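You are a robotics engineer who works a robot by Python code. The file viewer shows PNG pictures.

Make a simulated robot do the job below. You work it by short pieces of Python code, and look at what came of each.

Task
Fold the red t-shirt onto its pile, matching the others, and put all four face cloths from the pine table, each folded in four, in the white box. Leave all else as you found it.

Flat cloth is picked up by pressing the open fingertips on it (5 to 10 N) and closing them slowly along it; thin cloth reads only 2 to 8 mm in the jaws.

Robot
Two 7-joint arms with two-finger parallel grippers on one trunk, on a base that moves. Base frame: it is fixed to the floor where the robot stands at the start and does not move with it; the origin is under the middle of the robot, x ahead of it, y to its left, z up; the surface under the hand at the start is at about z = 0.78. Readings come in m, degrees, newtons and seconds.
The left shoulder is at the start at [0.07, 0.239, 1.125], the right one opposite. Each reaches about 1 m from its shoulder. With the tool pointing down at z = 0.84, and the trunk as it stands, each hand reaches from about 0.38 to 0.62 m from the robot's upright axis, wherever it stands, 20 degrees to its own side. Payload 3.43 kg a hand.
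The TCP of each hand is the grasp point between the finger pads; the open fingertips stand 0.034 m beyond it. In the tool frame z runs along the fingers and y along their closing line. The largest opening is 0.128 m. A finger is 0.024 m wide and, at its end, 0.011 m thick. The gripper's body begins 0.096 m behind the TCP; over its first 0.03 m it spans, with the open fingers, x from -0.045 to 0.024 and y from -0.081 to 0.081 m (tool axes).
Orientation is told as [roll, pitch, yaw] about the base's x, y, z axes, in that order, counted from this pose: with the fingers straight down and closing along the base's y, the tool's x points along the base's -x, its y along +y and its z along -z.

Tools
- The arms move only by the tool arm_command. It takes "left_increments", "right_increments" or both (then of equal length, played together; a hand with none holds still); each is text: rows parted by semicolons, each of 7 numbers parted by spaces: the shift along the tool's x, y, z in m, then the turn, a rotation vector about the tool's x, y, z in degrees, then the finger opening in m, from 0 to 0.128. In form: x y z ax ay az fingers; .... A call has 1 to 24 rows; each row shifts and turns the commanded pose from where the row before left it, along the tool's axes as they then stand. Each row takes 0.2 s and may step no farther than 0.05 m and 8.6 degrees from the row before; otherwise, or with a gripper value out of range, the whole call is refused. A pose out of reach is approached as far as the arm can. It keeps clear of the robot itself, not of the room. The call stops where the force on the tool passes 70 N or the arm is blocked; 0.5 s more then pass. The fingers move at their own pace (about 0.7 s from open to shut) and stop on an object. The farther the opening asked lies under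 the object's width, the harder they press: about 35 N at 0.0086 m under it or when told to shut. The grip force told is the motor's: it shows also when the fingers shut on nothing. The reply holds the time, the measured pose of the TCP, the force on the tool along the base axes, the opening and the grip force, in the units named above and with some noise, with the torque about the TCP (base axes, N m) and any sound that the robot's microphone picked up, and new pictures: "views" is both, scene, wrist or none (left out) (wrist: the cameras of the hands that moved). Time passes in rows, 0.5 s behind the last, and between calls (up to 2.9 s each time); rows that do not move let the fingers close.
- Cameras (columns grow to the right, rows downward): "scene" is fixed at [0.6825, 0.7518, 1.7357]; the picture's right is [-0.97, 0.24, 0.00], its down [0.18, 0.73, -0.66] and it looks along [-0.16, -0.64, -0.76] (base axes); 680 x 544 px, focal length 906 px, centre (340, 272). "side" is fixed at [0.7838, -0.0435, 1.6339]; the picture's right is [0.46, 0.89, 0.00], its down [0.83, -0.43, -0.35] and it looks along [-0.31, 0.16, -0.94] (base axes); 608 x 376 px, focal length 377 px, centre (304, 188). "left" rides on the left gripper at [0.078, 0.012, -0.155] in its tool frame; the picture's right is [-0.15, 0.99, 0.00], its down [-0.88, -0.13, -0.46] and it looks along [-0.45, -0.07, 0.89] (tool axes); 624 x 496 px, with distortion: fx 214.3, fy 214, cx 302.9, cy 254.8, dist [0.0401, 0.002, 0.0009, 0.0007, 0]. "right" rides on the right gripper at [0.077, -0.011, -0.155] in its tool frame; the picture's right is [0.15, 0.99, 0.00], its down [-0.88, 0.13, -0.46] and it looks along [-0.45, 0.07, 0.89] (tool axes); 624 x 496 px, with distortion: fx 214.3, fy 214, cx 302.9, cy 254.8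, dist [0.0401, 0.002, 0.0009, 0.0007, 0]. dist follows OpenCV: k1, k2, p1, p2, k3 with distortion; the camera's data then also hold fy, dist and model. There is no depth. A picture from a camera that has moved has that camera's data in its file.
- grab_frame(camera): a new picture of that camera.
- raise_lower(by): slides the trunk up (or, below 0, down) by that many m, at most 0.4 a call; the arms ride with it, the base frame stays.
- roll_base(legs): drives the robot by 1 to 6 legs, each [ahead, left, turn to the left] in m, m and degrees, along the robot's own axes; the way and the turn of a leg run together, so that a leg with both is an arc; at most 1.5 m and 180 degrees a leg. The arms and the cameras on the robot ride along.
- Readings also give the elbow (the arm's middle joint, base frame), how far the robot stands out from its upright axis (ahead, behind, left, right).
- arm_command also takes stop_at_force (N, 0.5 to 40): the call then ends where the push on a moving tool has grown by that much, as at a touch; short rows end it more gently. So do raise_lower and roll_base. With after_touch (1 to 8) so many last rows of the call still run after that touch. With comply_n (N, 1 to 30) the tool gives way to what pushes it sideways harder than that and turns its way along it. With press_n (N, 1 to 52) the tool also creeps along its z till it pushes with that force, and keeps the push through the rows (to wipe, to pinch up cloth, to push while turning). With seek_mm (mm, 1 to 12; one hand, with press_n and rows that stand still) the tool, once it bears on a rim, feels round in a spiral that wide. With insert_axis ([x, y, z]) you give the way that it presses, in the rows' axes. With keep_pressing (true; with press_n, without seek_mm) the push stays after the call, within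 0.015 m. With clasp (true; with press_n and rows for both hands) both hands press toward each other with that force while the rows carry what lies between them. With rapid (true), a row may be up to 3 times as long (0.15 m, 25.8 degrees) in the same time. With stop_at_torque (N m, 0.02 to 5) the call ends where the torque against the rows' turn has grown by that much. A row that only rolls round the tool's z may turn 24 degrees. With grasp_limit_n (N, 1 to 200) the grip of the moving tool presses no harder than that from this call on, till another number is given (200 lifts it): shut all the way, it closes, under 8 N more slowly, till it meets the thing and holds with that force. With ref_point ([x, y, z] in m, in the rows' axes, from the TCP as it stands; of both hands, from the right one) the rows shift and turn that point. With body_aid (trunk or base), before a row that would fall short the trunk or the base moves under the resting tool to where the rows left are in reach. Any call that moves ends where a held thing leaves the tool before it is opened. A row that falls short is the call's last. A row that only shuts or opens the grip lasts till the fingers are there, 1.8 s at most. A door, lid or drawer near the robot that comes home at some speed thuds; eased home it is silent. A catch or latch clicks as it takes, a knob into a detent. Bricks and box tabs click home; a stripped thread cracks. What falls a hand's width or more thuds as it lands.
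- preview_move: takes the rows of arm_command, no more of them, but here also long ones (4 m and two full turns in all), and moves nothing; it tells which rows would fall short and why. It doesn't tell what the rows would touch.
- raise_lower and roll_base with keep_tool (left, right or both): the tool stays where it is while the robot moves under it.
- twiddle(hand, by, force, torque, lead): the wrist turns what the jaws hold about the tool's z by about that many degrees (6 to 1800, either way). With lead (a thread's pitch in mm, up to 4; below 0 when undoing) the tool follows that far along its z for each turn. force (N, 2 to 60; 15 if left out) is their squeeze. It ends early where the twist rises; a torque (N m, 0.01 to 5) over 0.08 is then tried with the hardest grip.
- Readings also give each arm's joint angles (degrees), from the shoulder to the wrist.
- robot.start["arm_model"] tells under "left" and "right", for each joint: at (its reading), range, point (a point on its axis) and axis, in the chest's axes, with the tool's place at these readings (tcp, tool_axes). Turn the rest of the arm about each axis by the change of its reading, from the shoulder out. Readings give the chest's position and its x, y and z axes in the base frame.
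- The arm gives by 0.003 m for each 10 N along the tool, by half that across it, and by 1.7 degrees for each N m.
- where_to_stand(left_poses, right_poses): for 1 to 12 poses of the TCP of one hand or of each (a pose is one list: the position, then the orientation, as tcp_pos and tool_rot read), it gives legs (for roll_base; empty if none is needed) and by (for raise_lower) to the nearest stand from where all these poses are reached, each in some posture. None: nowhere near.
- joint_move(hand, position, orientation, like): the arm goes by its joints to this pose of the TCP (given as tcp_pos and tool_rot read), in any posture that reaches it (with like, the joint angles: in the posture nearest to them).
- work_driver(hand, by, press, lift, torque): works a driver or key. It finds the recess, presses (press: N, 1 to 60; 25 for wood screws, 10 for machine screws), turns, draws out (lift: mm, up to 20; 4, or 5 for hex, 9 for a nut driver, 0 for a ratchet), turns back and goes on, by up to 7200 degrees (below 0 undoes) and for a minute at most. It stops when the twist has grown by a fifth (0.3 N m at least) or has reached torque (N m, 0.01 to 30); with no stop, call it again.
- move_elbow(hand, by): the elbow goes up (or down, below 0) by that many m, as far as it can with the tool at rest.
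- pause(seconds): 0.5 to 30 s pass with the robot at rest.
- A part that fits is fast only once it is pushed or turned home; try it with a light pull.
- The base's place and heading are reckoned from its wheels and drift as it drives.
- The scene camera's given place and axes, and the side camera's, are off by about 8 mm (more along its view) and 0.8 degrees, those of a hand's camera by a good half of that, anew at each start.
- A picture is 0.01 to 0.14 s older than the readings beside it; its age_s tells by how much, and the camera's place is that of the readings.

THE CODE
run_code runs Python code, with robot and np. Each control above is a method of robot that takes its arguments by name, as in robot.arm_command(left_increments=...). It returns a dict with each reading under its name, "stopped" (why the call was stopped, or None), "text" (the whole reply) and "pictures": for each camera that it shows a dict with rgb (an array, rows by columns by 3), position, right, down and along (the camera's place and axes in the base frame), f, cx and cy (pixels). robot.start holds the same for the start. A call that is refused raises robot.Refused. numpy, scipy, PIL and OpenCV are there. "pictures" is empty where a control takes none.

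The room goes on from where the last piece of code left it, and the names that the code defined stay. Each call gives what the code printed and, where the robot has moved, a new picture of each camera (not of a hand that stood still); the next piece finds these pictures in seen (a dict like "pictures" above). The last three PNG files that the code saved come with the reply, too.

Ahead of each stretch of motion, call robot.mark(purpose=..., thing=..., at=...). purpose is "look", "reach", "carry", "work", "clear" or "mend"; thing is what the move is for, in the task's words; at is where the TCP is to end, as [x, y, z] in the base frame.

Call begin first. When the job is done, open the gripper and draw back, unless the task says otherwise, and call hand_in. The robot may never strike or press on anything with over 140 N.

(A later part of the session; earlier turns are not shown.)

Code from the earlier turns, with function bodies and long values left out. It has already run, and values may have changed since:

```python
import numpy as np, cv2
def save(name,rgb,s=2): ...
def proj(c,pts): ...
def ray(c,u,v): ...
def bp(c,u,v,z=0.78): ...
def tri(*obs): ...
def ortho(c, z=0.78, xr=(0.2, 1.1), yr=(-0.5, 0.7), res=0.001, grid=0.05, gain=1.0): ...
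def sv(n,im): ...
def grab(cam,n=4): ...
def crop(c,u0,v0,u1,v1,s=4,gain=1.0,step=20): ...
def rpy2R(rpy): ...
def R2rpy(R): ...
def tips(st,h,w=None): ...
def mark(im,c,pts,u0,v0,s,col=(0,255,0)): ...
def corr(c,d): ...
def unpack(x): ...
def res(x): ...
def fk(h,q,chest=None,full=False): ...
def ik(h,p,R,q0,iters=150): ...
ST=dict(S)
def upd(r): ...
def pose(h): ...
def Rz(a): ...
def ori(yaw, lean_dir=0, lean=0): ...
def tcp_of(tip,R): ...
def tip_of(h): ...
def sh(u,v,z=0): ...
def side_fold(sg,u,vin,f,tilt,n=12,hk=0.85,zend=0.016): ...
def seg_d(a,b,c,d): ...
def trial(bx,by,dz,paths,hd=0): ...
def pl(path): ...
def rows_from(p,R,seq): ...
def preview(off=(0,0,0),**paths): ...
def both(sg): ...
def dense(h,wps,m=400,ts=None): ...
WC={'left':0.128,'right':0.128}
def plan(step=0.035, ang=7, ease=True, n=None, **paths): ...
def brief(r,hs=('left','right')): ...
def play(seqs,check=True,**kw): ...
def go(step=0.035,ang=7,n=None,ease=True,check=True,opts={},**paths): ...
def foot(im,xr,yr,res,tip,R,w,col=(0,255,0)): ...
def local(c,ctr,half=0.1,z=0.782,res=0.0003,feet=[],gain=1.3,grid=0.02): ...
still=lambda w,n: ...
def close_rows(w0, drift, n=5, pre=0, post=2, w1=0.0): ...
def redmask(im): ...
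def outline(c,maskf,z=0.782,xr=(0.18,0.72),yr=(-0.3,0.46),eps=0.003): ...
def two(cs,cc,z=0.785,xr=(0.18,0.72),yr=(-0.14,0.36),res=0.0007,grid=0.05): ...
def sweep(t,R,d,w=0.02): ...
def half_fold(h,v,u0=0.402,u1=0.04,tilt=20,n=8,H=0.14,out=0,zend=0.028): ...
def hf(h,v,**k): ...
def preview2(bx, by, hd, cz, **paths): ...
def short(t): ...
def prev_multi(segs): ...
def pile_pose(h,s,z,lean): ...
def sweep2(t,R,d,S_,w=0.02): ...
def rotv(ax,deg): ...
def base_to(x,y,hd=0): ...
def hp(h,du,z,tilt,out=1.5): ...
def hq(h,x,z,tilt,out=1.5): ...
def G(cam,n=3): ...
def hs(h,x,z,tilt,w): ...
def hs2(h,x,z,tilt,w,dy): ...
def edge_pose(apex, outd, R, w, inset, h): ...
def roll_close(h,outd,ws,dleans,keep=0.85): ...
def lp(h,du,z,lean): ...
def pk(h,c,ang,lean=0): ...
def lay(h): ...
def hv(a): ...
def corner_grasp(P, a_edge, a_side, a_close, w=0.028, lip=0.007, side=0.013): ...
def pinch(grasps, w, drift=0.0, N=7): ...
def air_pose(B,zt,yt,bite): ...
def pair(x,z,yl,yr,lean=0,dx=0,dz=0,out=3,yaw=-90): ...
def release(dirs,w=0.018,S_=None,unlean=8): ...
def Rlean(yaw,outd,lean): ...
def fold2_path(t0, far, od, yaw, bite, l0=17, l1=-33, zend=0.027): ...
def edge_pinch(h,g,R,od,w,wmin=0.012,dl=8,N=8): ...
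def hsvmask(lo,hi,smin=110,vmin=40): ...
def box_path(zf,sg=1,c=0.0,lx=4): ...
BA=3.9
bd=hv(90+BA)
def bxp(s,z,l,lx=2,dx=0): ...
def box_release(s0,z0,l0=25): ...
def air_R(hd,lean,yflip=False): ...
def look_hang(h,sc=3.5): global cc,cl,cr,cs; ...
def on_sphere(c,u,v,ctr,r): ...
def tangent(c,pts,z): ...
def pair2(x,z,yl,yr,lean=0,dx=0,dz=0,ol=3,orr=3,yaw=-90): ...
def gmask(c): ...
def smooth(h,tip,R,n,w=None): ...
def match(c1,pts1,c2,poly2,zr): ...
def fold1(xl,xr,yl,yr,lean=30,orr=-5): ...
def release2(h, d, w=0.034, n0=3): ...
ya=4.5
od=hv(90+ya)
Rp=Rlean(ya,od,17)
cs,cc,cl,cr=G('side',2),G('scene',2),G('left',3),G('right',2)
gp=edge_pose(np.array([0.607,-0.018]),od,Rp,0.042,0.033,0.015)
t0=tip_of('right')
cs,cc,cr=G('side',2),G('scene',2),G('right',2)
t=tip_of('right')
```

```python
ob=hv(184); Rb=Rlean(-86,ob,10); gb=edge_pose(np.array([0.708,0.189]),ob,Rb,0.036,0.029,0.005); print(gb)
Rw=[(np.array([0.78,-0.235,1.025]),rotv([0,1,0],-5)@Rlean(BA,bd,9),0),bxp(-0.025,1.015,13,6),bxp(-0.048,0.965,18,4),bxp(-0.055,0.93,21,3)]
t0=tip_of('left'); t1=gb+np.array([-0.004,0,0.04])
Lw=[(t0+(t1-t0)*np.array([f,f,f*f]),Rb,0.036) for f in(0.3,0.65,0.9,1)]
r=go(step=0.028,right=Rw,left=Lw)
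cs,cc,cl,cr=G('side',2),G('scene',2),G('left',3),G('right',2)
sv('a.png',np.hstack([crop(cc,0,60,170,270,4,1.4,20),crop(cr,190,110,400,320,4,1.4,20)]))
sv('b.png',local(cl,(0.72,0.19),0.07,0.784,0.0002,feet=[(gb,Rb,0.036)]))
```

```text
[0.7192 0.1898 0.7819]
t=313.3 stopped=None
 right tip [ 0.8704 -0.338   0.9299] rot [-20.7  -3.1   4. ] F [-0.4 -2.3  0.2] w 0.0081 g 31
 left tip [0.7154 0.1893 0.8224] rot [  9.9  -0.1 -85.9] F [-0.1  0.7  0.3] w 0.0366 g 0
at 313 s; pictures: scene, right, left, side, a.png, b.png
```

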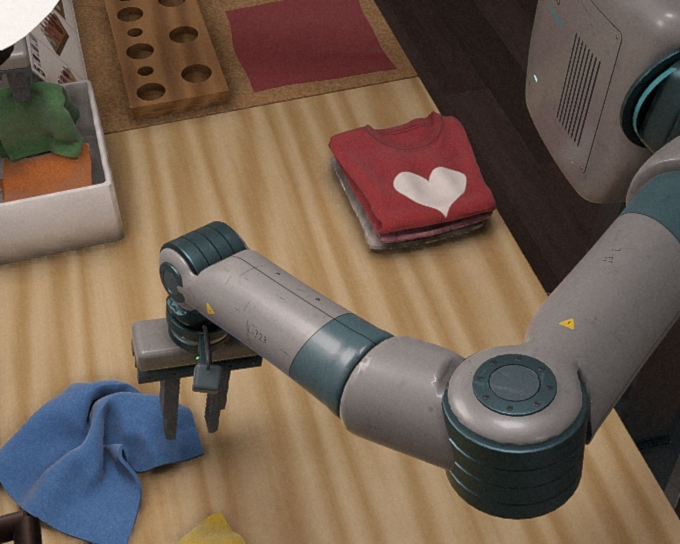

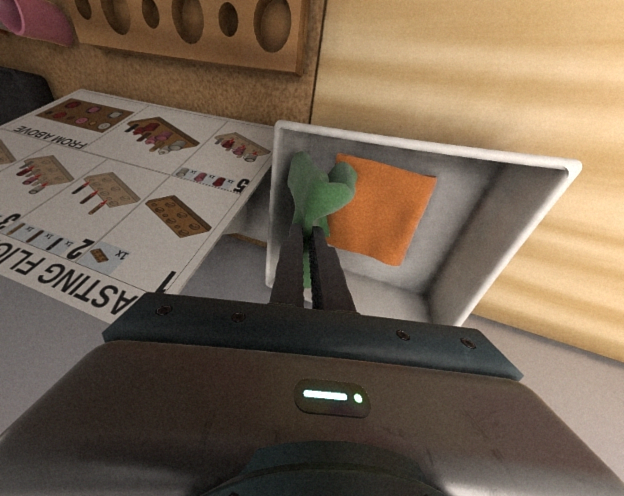

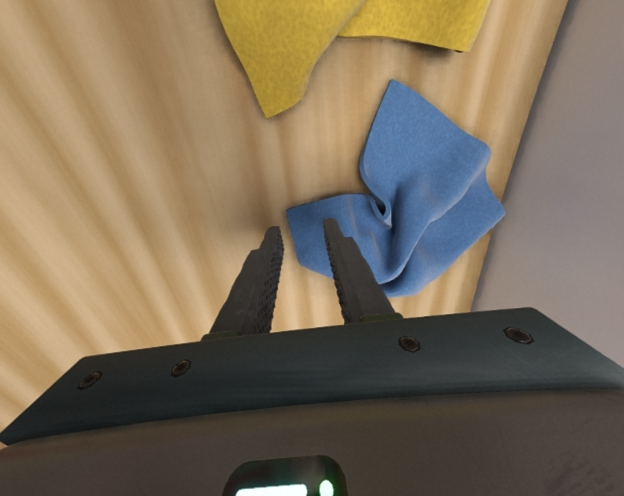

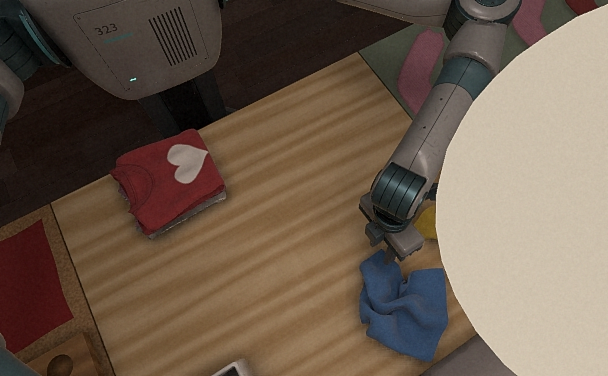

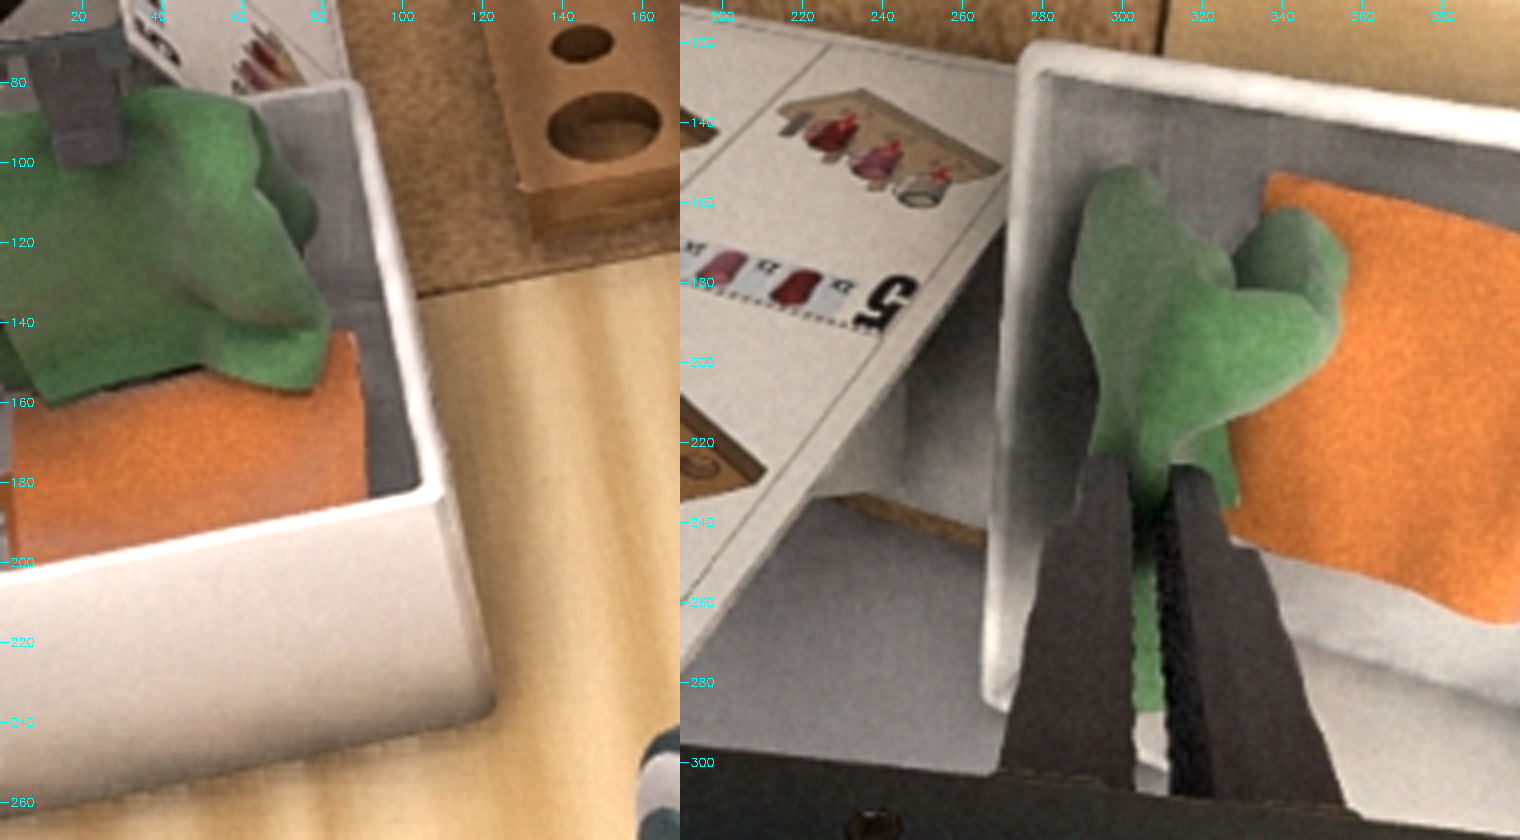

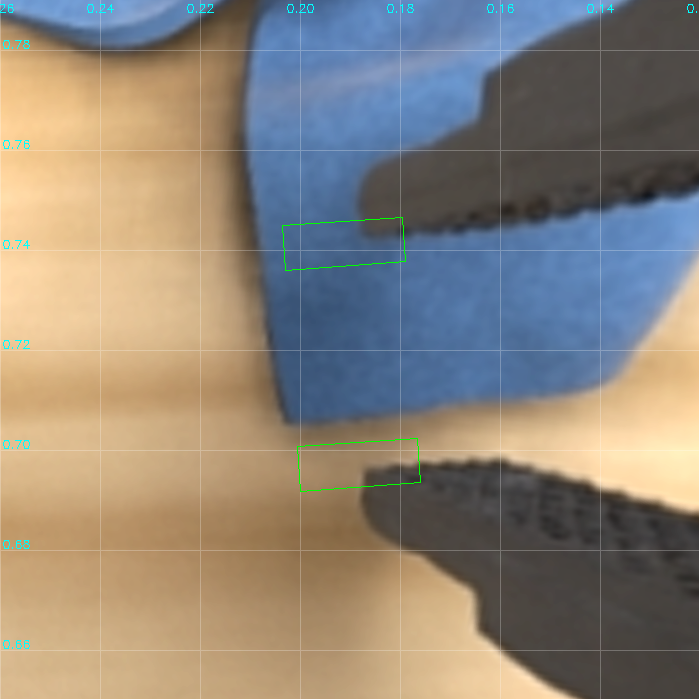

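```python
print(tri((cc,76,156),(cr,343,163)),tri((cc,12,161),(cr,329,237)),tri((cc,77,112),(cr,299,152)))
print('orange',tri((cc,87,143),(cr,336.5,152.5)),bp(cr,436,176,0.803),bp(cr,401,265,0.803),bp(cr,326,243,0.803))
```

```text
(array([ 0.8193, -0.3438,  0.795 ]), [0.005159852540117582, 0.00515985254011752]) (array([ 0.9146, -0.3308,  0.8161]), [0.0004944874810761062, 0.0004944874810766327]) (array([ 0.8104, -0.3926,  0.8393]), [0.0006170968099430898, 0.0006170968099433886])
orange (array([ 0.8036, -0.3532,  0.8093]), [0.000914283184072616, 0.0009142831840724923]) [ 0.8027 -0.2318  0.803 ] [ 0.9267 -0.219   0.803 ] [ 0.9329 -0.3346  0.803 ]
at 313 s; pictures: none, as the robot has not moved
```

```python
W=[bxp(-0.034,0.918,22,2),bxp(-0.010,0.897,23,2),bxp(0.014,0.868,24,2),bxp(0.032,0.843,25,2),bxp(0.041,0.827,26,2)]
r=go(step=0.016,right=W)
cs,cc,cr=G('side',1),G('scene',2),G('right',2)
sv('a.png',np.hstack([crop(cc,0,60,170,270,4,1.4,20),crop(cr,170,110,380,320,4,1.4,20)]))
```

```text
t=316.0 stopped=None
 right tip [ 0.864  -0.2419  0.8262] rot [-26.3  -2.1   3.7] F [-0.8 -3.   0.4] w 0.0081 g 31
at 316 s; pictures: scene, right, side, a.png
```

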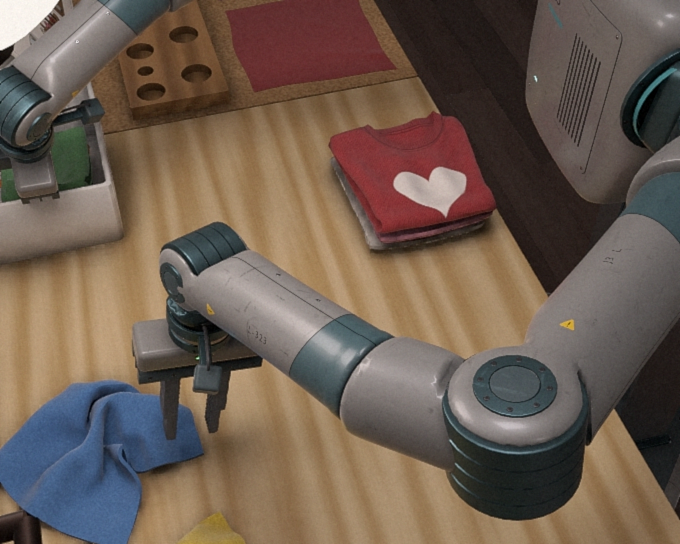

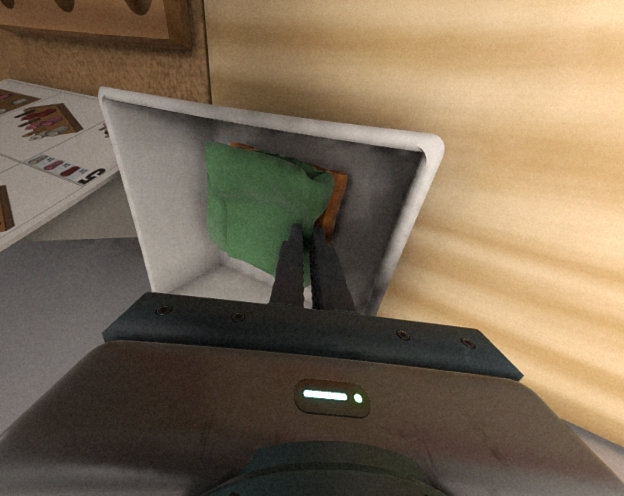

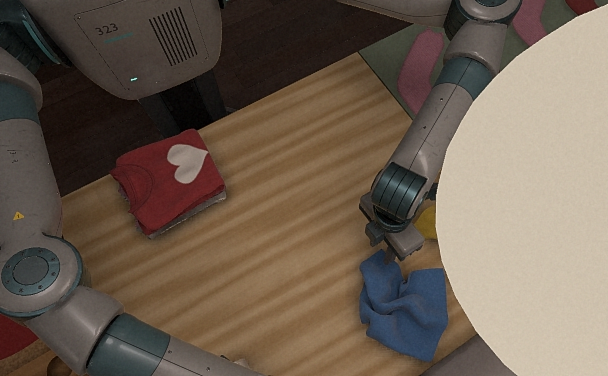

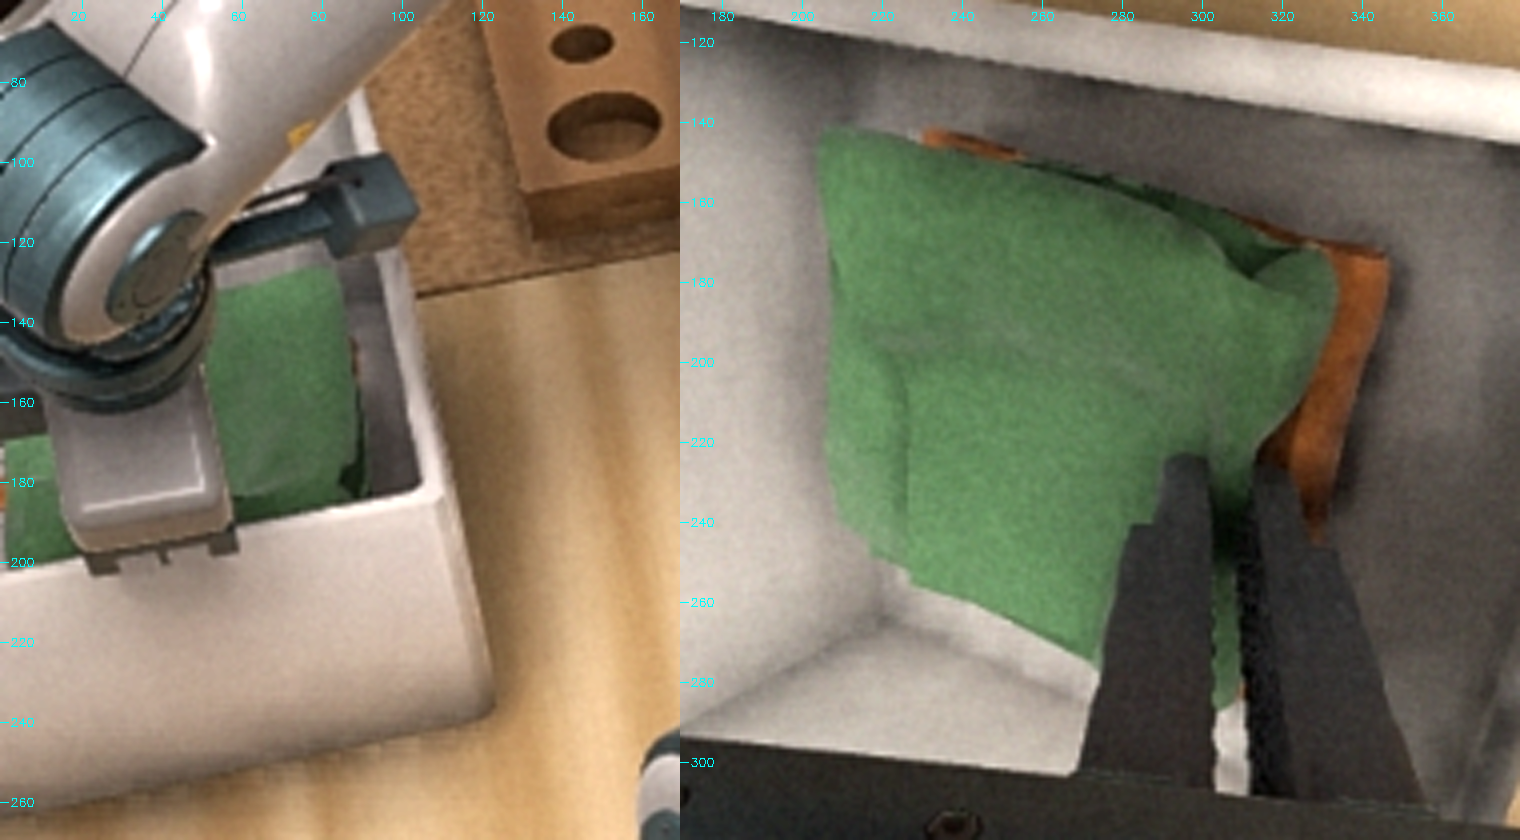

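```python
print(tri((cc,80,126),(cr,205,143)),bp(cr,207,235,0.815),bp(cr,226,254,0.82),bp(cr,232,142,0.808),bp(cr,346,174,0.803))
sv('a.png',np.hstack([ortho(cr,0.82,(0.76,0.97),(-0.43,-0.17),0.0003,0.02,1.4),ortho(cc,0.82,(0.76,0.97),(-0.43,-0.17),0.0003,0.02,1.4)]))
```

```text
(array([ 0.8043, -0.3377,  0.8547]), [0.0019053980808039204, 0.0019053980808040468]) [ 0.921  -0.3831  0.815 ] [ 0.9325 -0.3459  0.82  ] [ 0.8025 -0.3496  0.808 ] [ 0.803  -0.2251  0.803 ]
at 316 s; pictures: a.png
```

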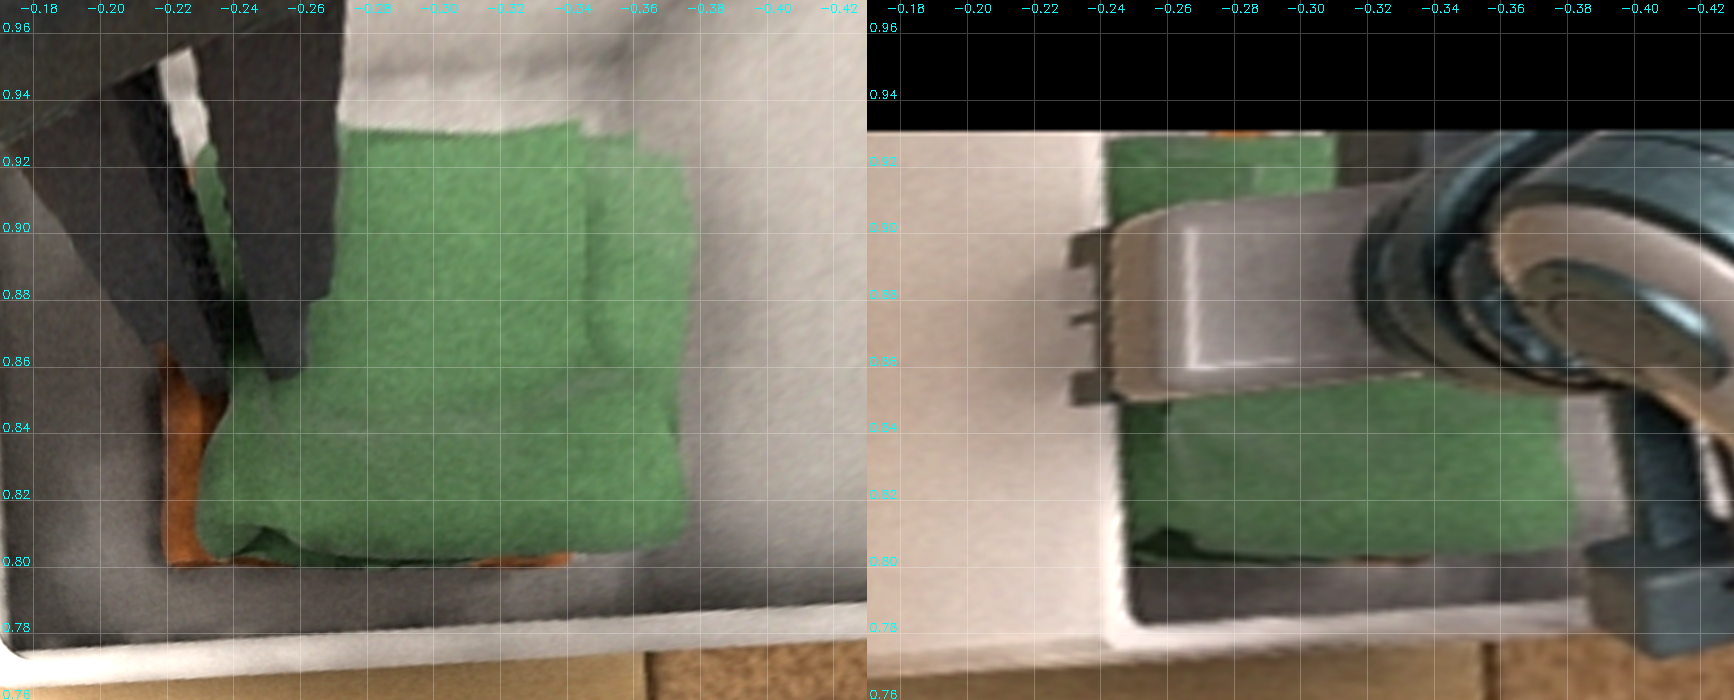

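```python
def box_release2(s0,z0,l0=26,w=0.03):
    E=[(-0.002,0.002,l0),(-0.003,0.003,l0),(-0.002,0.005,l0),(0.002,0.010,l0-2),(0.009,0.021,l0-5),(0.016,0.045,l0-9),(0.019,0.08,l0-13),(0.02,0.11,l0-16),(0.02,0.12,l0-17)]
    sq=[]
    for a,b,l in E:
        t,R,_=bxp(s0+a,z0+b,l); sq.append((tcp_of(t,R),R,w))
    return sq
sq=box_release2(0.041,0.827)
robot.mark(purpose='clear',thing='green face cloth',at=list(sq[-1][0]))
r=play({'right':sq},stop_at_force=None) if False else play({'right':sq})
cs,cc,cr=G('side',1),G('scene',2),G('right',3)
sv('a.png',np.hstack([crop(cc,0,60,170,270,4,1.4,20),crop(cr,170,80,380,290,4,1.4,20)]))
sv('b.png',np.hstack([ortho(cr,0.82,(0.76,0.97),(-0.43,-0.17),0.0003,0.02,1.4),ortho(cc,0.82,(0.76,0.97),(-0.43,-0.17),0.0003,0.02,1.4)]))
```

```text
t=318.2 stopped=None
 right tip [ 0.8614 -0.222   0.9468] rot [-9.4 -1.9  4.2] F [ 0.3 -1.3  0.2] w 0.0301 g 0
at 318 s; pictures: scene, right, side, a.png, b.png
```

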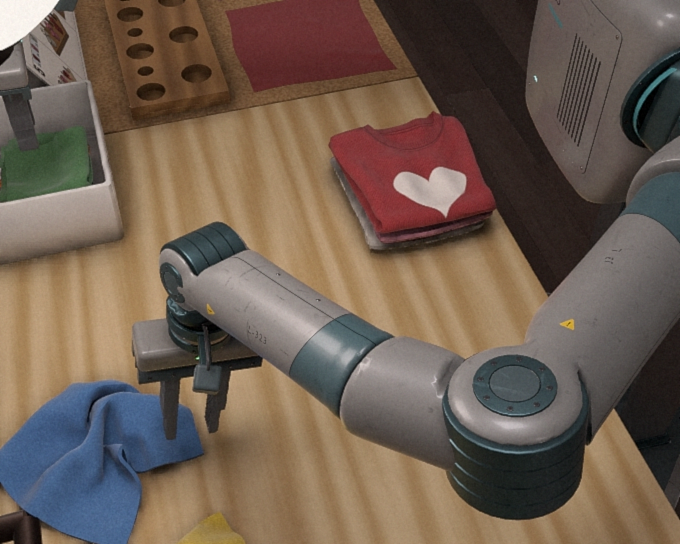

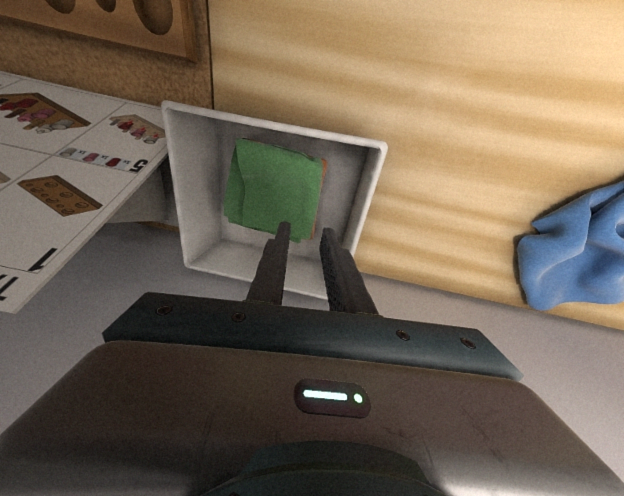

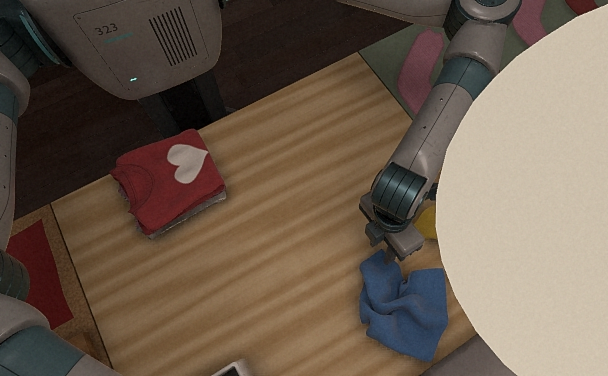

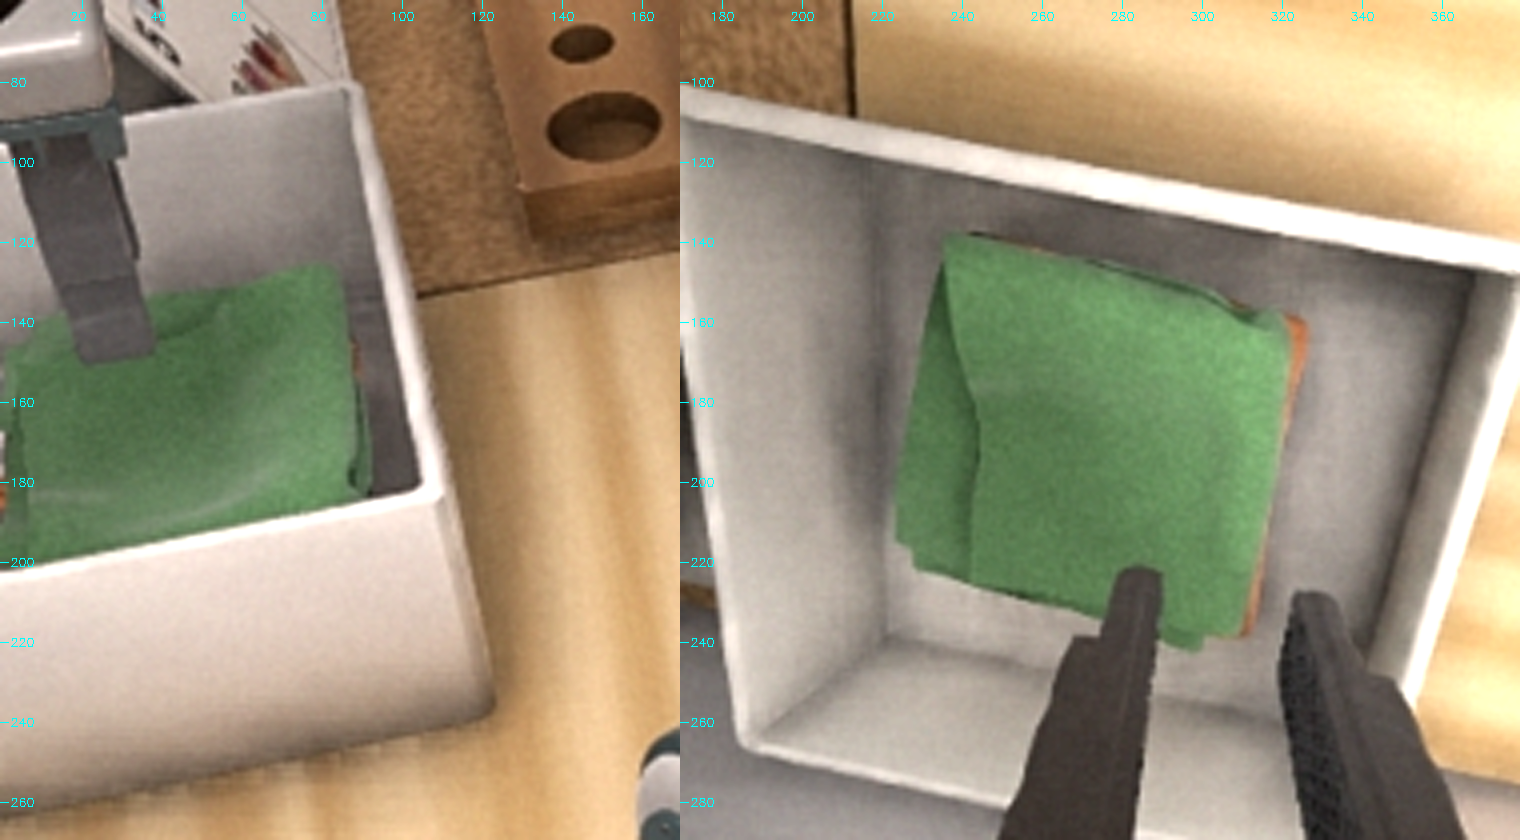

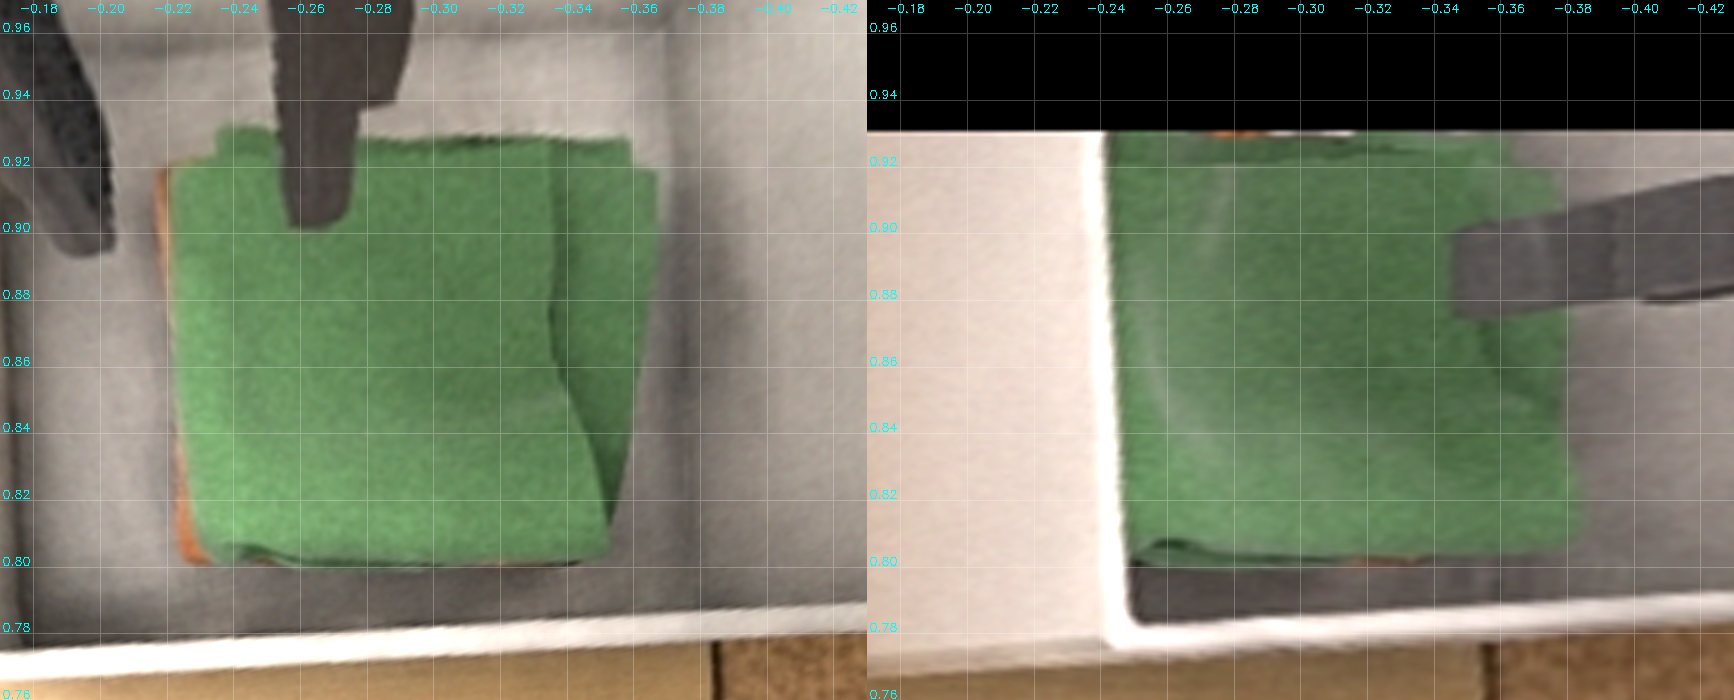

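```python
cc,cr=G('scene',10),G('right',10)
def enh(c,u0,v0,u1,v1,s,step=10):
    im=c['rgb'][v0:v1,u0:u1].astype(np.float32); g=im[...,1]; lo,hi=np.percentile(g,2),np.percentile(g,80)
    c2=dict(c); full=np.clip((c['rgb'].astype(np.float32)-lo*0.7)/(hi-lo*0.7)*220,0,255).astype(np.uint8); c2['rgb']=full
    return crop(c2,u0,v0,u1,v1,s,1.0,step)
sv('a.png',enh(cr,212,128,336,252,8)); sv('b.png',enh(cc,0,112,104,206,10))
GR1=cr
```

```text
at 318 s; pictures: a.png, b.png
```

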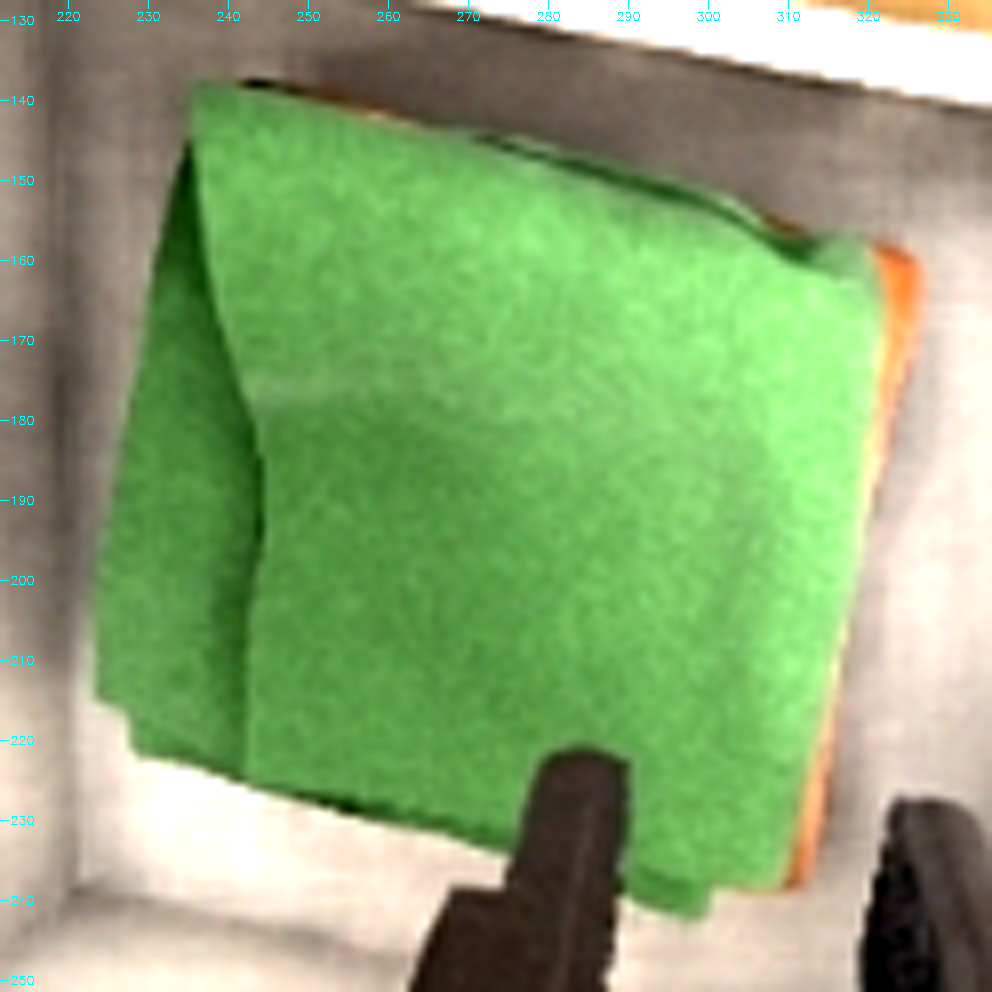

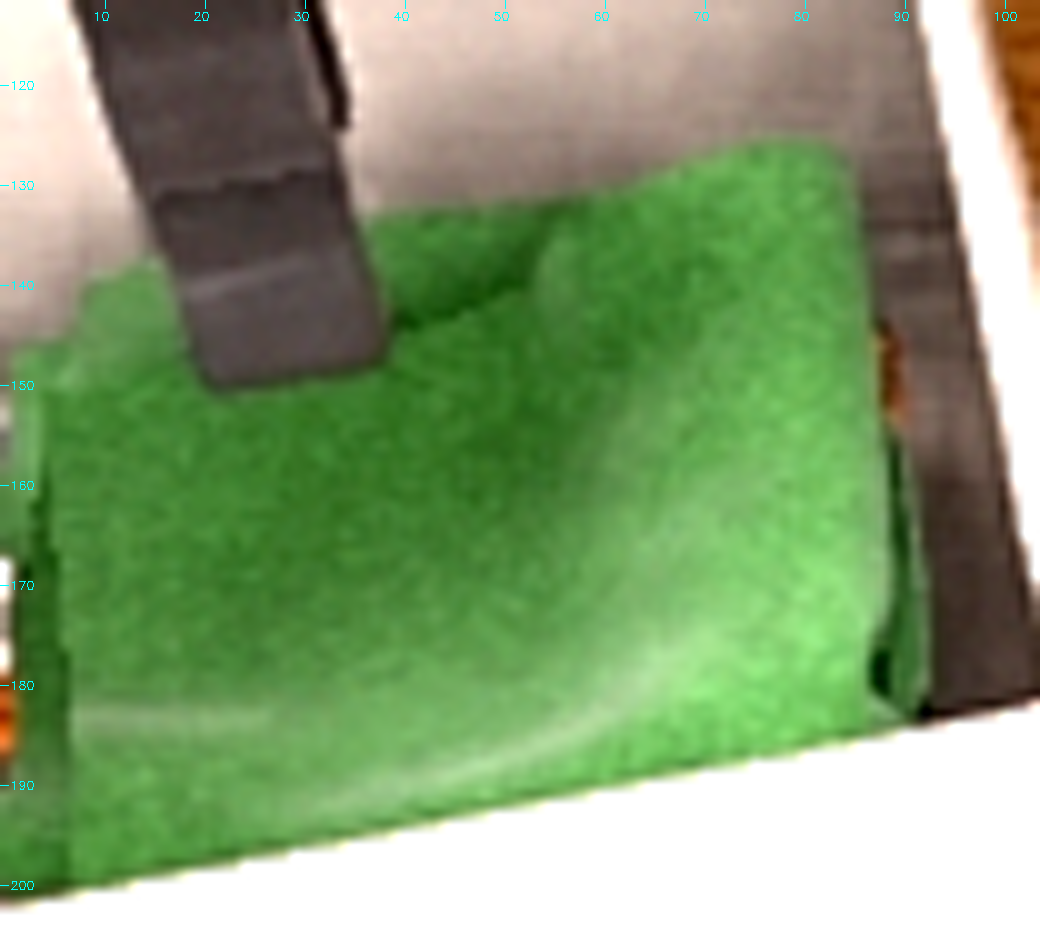

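```python
for n,a,b in[('near top',(235.7,139),(83,127)),('far1',(223.5,215),(8,140.5)),('far2',(228,221.5),(1,146.5)),('T1 far',(242,225),(5,151)),('T1 mid',(242,177),(53,138)),('orange',(242,138),(88,144)),('near fold',(311,159),(87.5,178)),('bottom vanish',(270,143.5),(89,155))]:
    print(n,tri((cr,*a),(cc,*b)))
print(cr['position'])
```

```text
near top (array([ 0.8019, -0.3375,  0.8533]), [0.00020305758451371857, 0.00020305758451387085])
far1 (array([ 0.9157, -0.3627,  0.8288]), [0.0006163698500767997, 0.0006163698500767425])
far2 (array([ 0.9271, -0.3571,  0.824 ]), [0.0007036050102833353, 0.0007036050102832729])
T1 far (array([ 0.9179, -0.3267,  0.84  ]), [0.00023933553089007116, 0.00023933553089027887])
T1 mid (array([ 0.8461, -0.3288,  0.8482]), [0.0009179249456067512, 0.000917924945606512])
orange (array([ 0.8024, -0.3466,  0.8126]), [0.00027497260857629386, 0.00027497260857636715])
near fold (array([ 0.804 , -0.2438,  0.8369]), [0.0005067235953718124, 0.0005067235953716056])
bottom vanish (array([ 0.7996, -0.3017,  0.8292]), [0.000948253277837188, 0.0009482532778373131])
[ 0.7758 -0.2117  1.1377]
at 318 s; pictures: none, as the robot has not moved
```

```python
gb=edge_pose(np.array([0.707,0.1905]),ob,Rb,0.036,0.030,0.005)
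robot.mark(purpose='reach',thing='blue face cloth, first corner',at=list(tcp_of(gb,Rb)))
r=edge_pinch('left',gb,Rb,ob,0.036,wmin=0.008,dl=8)
cs,cc,cl=G('side',1),G('scene',2),G('left',2)
sv('a.png',np.hstack([crop(cl,250,160,370,280,6,1.4,10),crop(cc,120,370,240,490,6,1.3,10)]))
```

```text
t=319.5 stopped=None
 left tip [0.7191 0.1909 0.7877] rot [  9.9  -0.1 -86. ] F [-0.3 -0.4  0.1] w 0.0366 g 0
t=320.6 stopped=None
 left tip [0.7199 0.1916 0.7852] rot [  9.5   0.  -85.9] F [-2.4  1.6  9.2] w 0.0367 g 1
t=323.8 stopped=None
 left tip [0.7343 0.191  0.7844] rot [ 18.6   0.  -86. ] F [-1.6 -1.1  7.8] w 0.0030 g 26
at 324 s; pictures: scene, left, side, a.png
```

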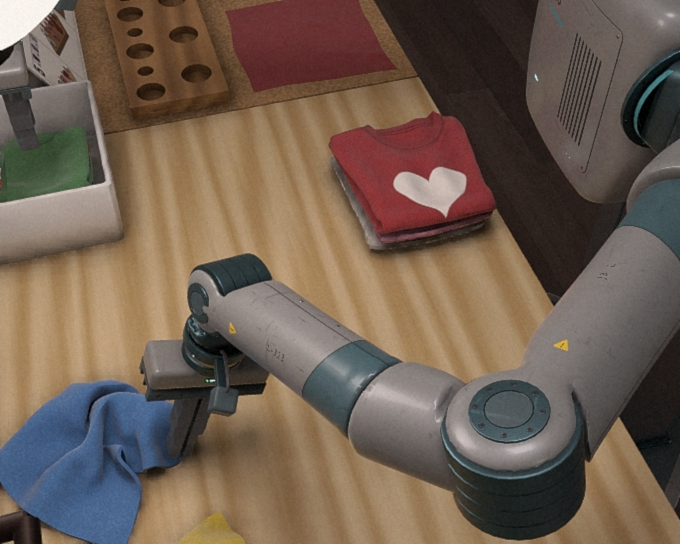

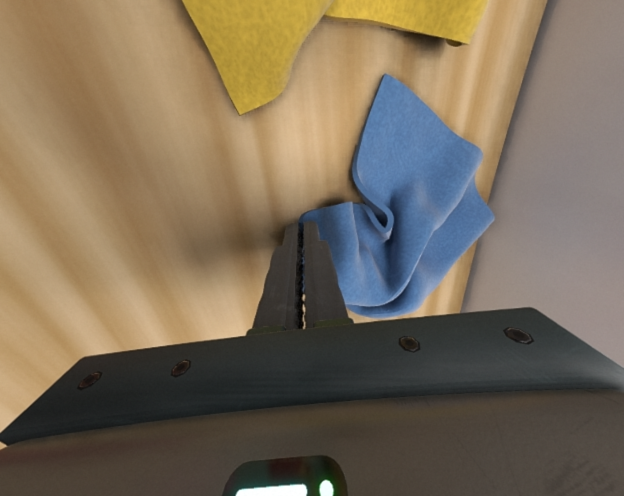

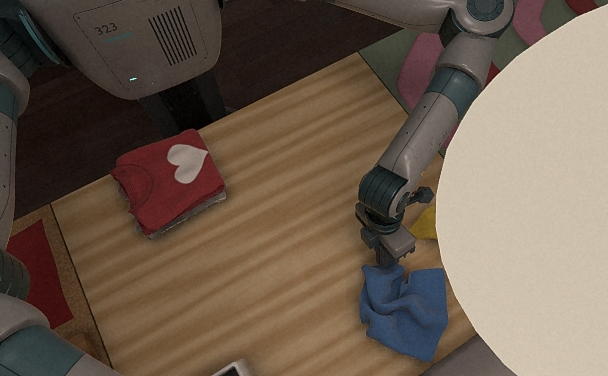

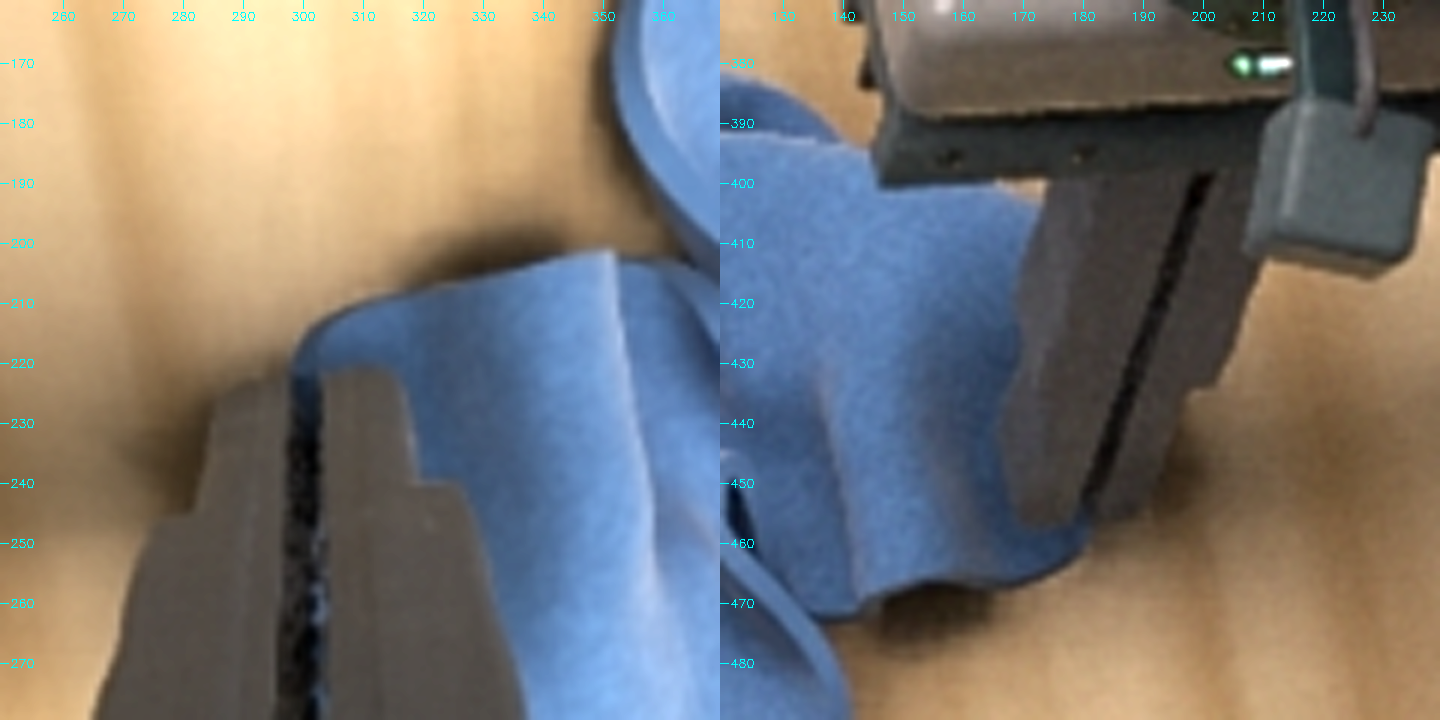

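```python
Rb=Rlean(-86,ob,3)
robot.mark(purpose='mend',thing='blue face cloth, pinch the corner deeper',at=list(tcp_of(np.array([0.711,0.19,0.783]),Rb)))
t1=np.array([0.699,0.189,0.788])
sq=plan(step=0.012,left=[(np.array([0.722,0.190,0.789]),Rlean(-86,ob,15),0),(t1,Rlean(-86,ob,9),0)])['left']
for dx,dz,l,w in[(0.0,0.002,8,0.010),(0.002,0.008,6,0.02),(0.008,0.016,4,0.03),(0.011,0.02,3,0.036),(0.011,0.02,3,0.036)]:
    R=Rlean(-86,ob,l); sq.append((tcp_of(t1+[dx,0,dz],R),R,w))
r=play({'left':sq})
cs,cc,cl=G('side',1),G('scene',2),G('left',3)
gb=edge_pose(np.array([0.699,0.189]),ob,Rb,0.036,0.030,0.003)
sv('b.png',np.hstack([local(cl,(0.72,0.19),0.07,0.784,0.0002,feet=[(gb,Rb,0.036)]),local(cc,(0.72,0.19),0.07,0.784,0.0002,feet=[(gb,Rb,0.036)])]))
```

```text
t=326.3 stopped=None
 left tip [0.7097 0.1899 0.8044] rot [  2.5   0.  -85.9] F [-0.2 -0.5 -0.6] w 0.0362 g 0
at 326 s; pictures: scene, left, side, b.png
```

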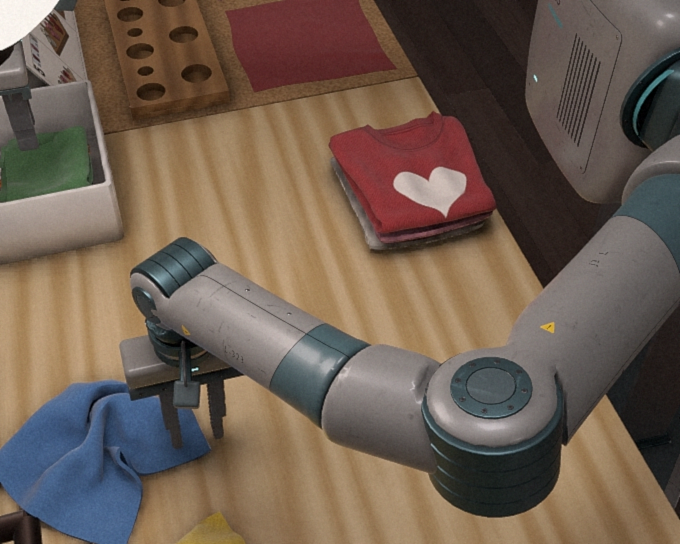

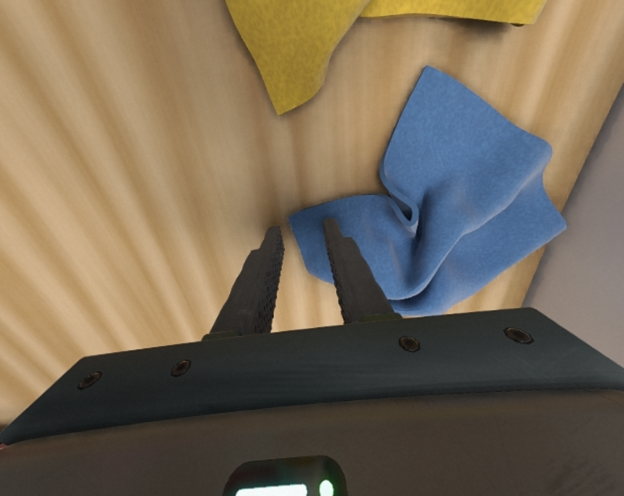

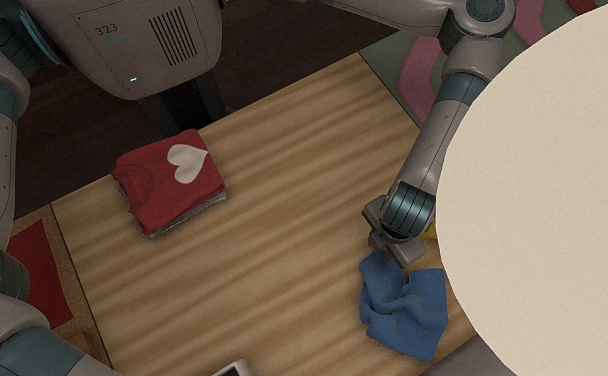

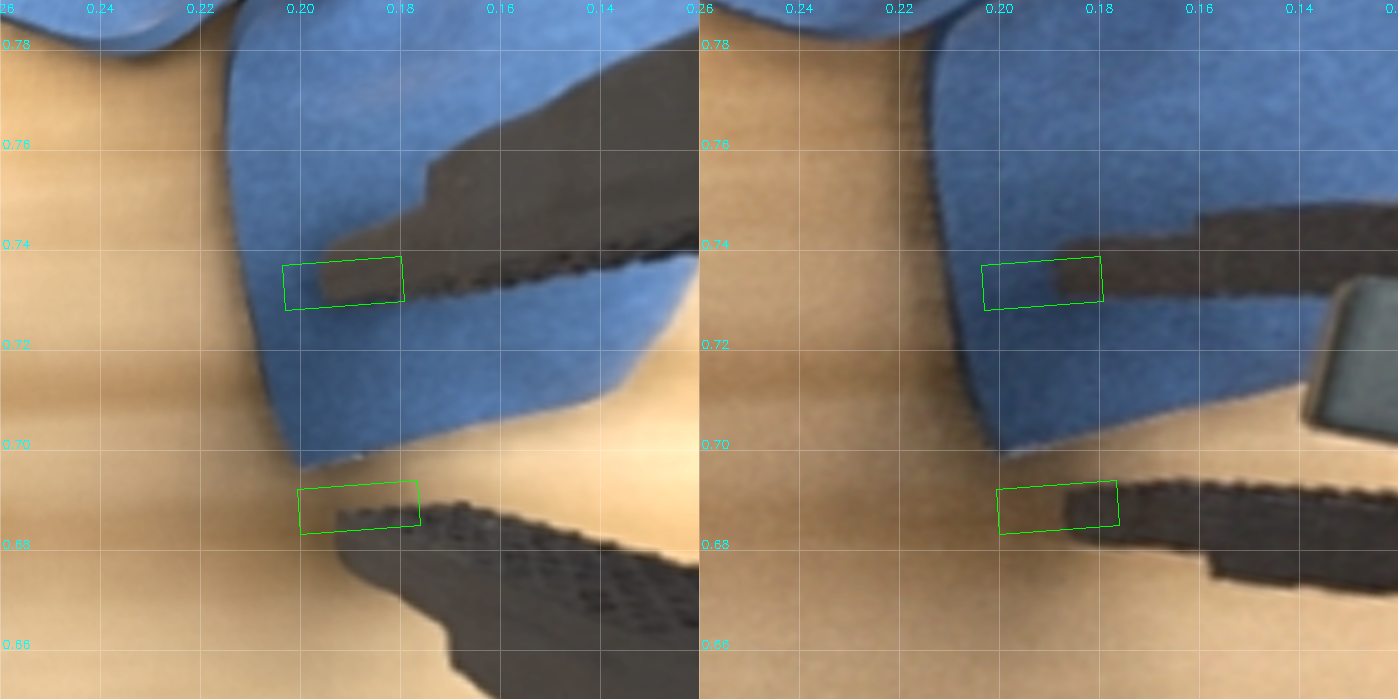

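```python
ob=hv(193); Rb=Rlean(-77,ob,1.5); gb=edge_pose(np.array([0.700,0.187]),ob,Rb,0.036,0.030,0.003)
r=edge_pinch('left',gb,Rb,ob,0.036,wmin=0.008,dl=4)
cs,cc,cl=G('side',1),G('scene',2),G('left',2)
sv('a.png',np.hstack([crop(cl,250,160,370,280,6,1.4,10),crop(cc,120,370,240,490,6,1.3,10)]))
```

```text
t=327.4 stopped=None
 left tip [0.7122 0.1898 0.7886] rot [  1.5   0.  -77. ] F [ 0.5 -0.4  0.1] w 0.0362 g 0
t=328.6 stopped=None
 left tip [0.7124 0.1897 0.7824] rot [  2.   0. -77.] F [-1.5 -0.1 10.1] w 0.0360 g 0
t=331.0 stopped=None
 left tip [0.7247 0.1921 0.7828] rot [  5.5  -0.1 -77.2] F [-2.7 -0.5  7.6] w 0.0045 g 27
at 331 s; pictures: scene, left, side, a.png
```

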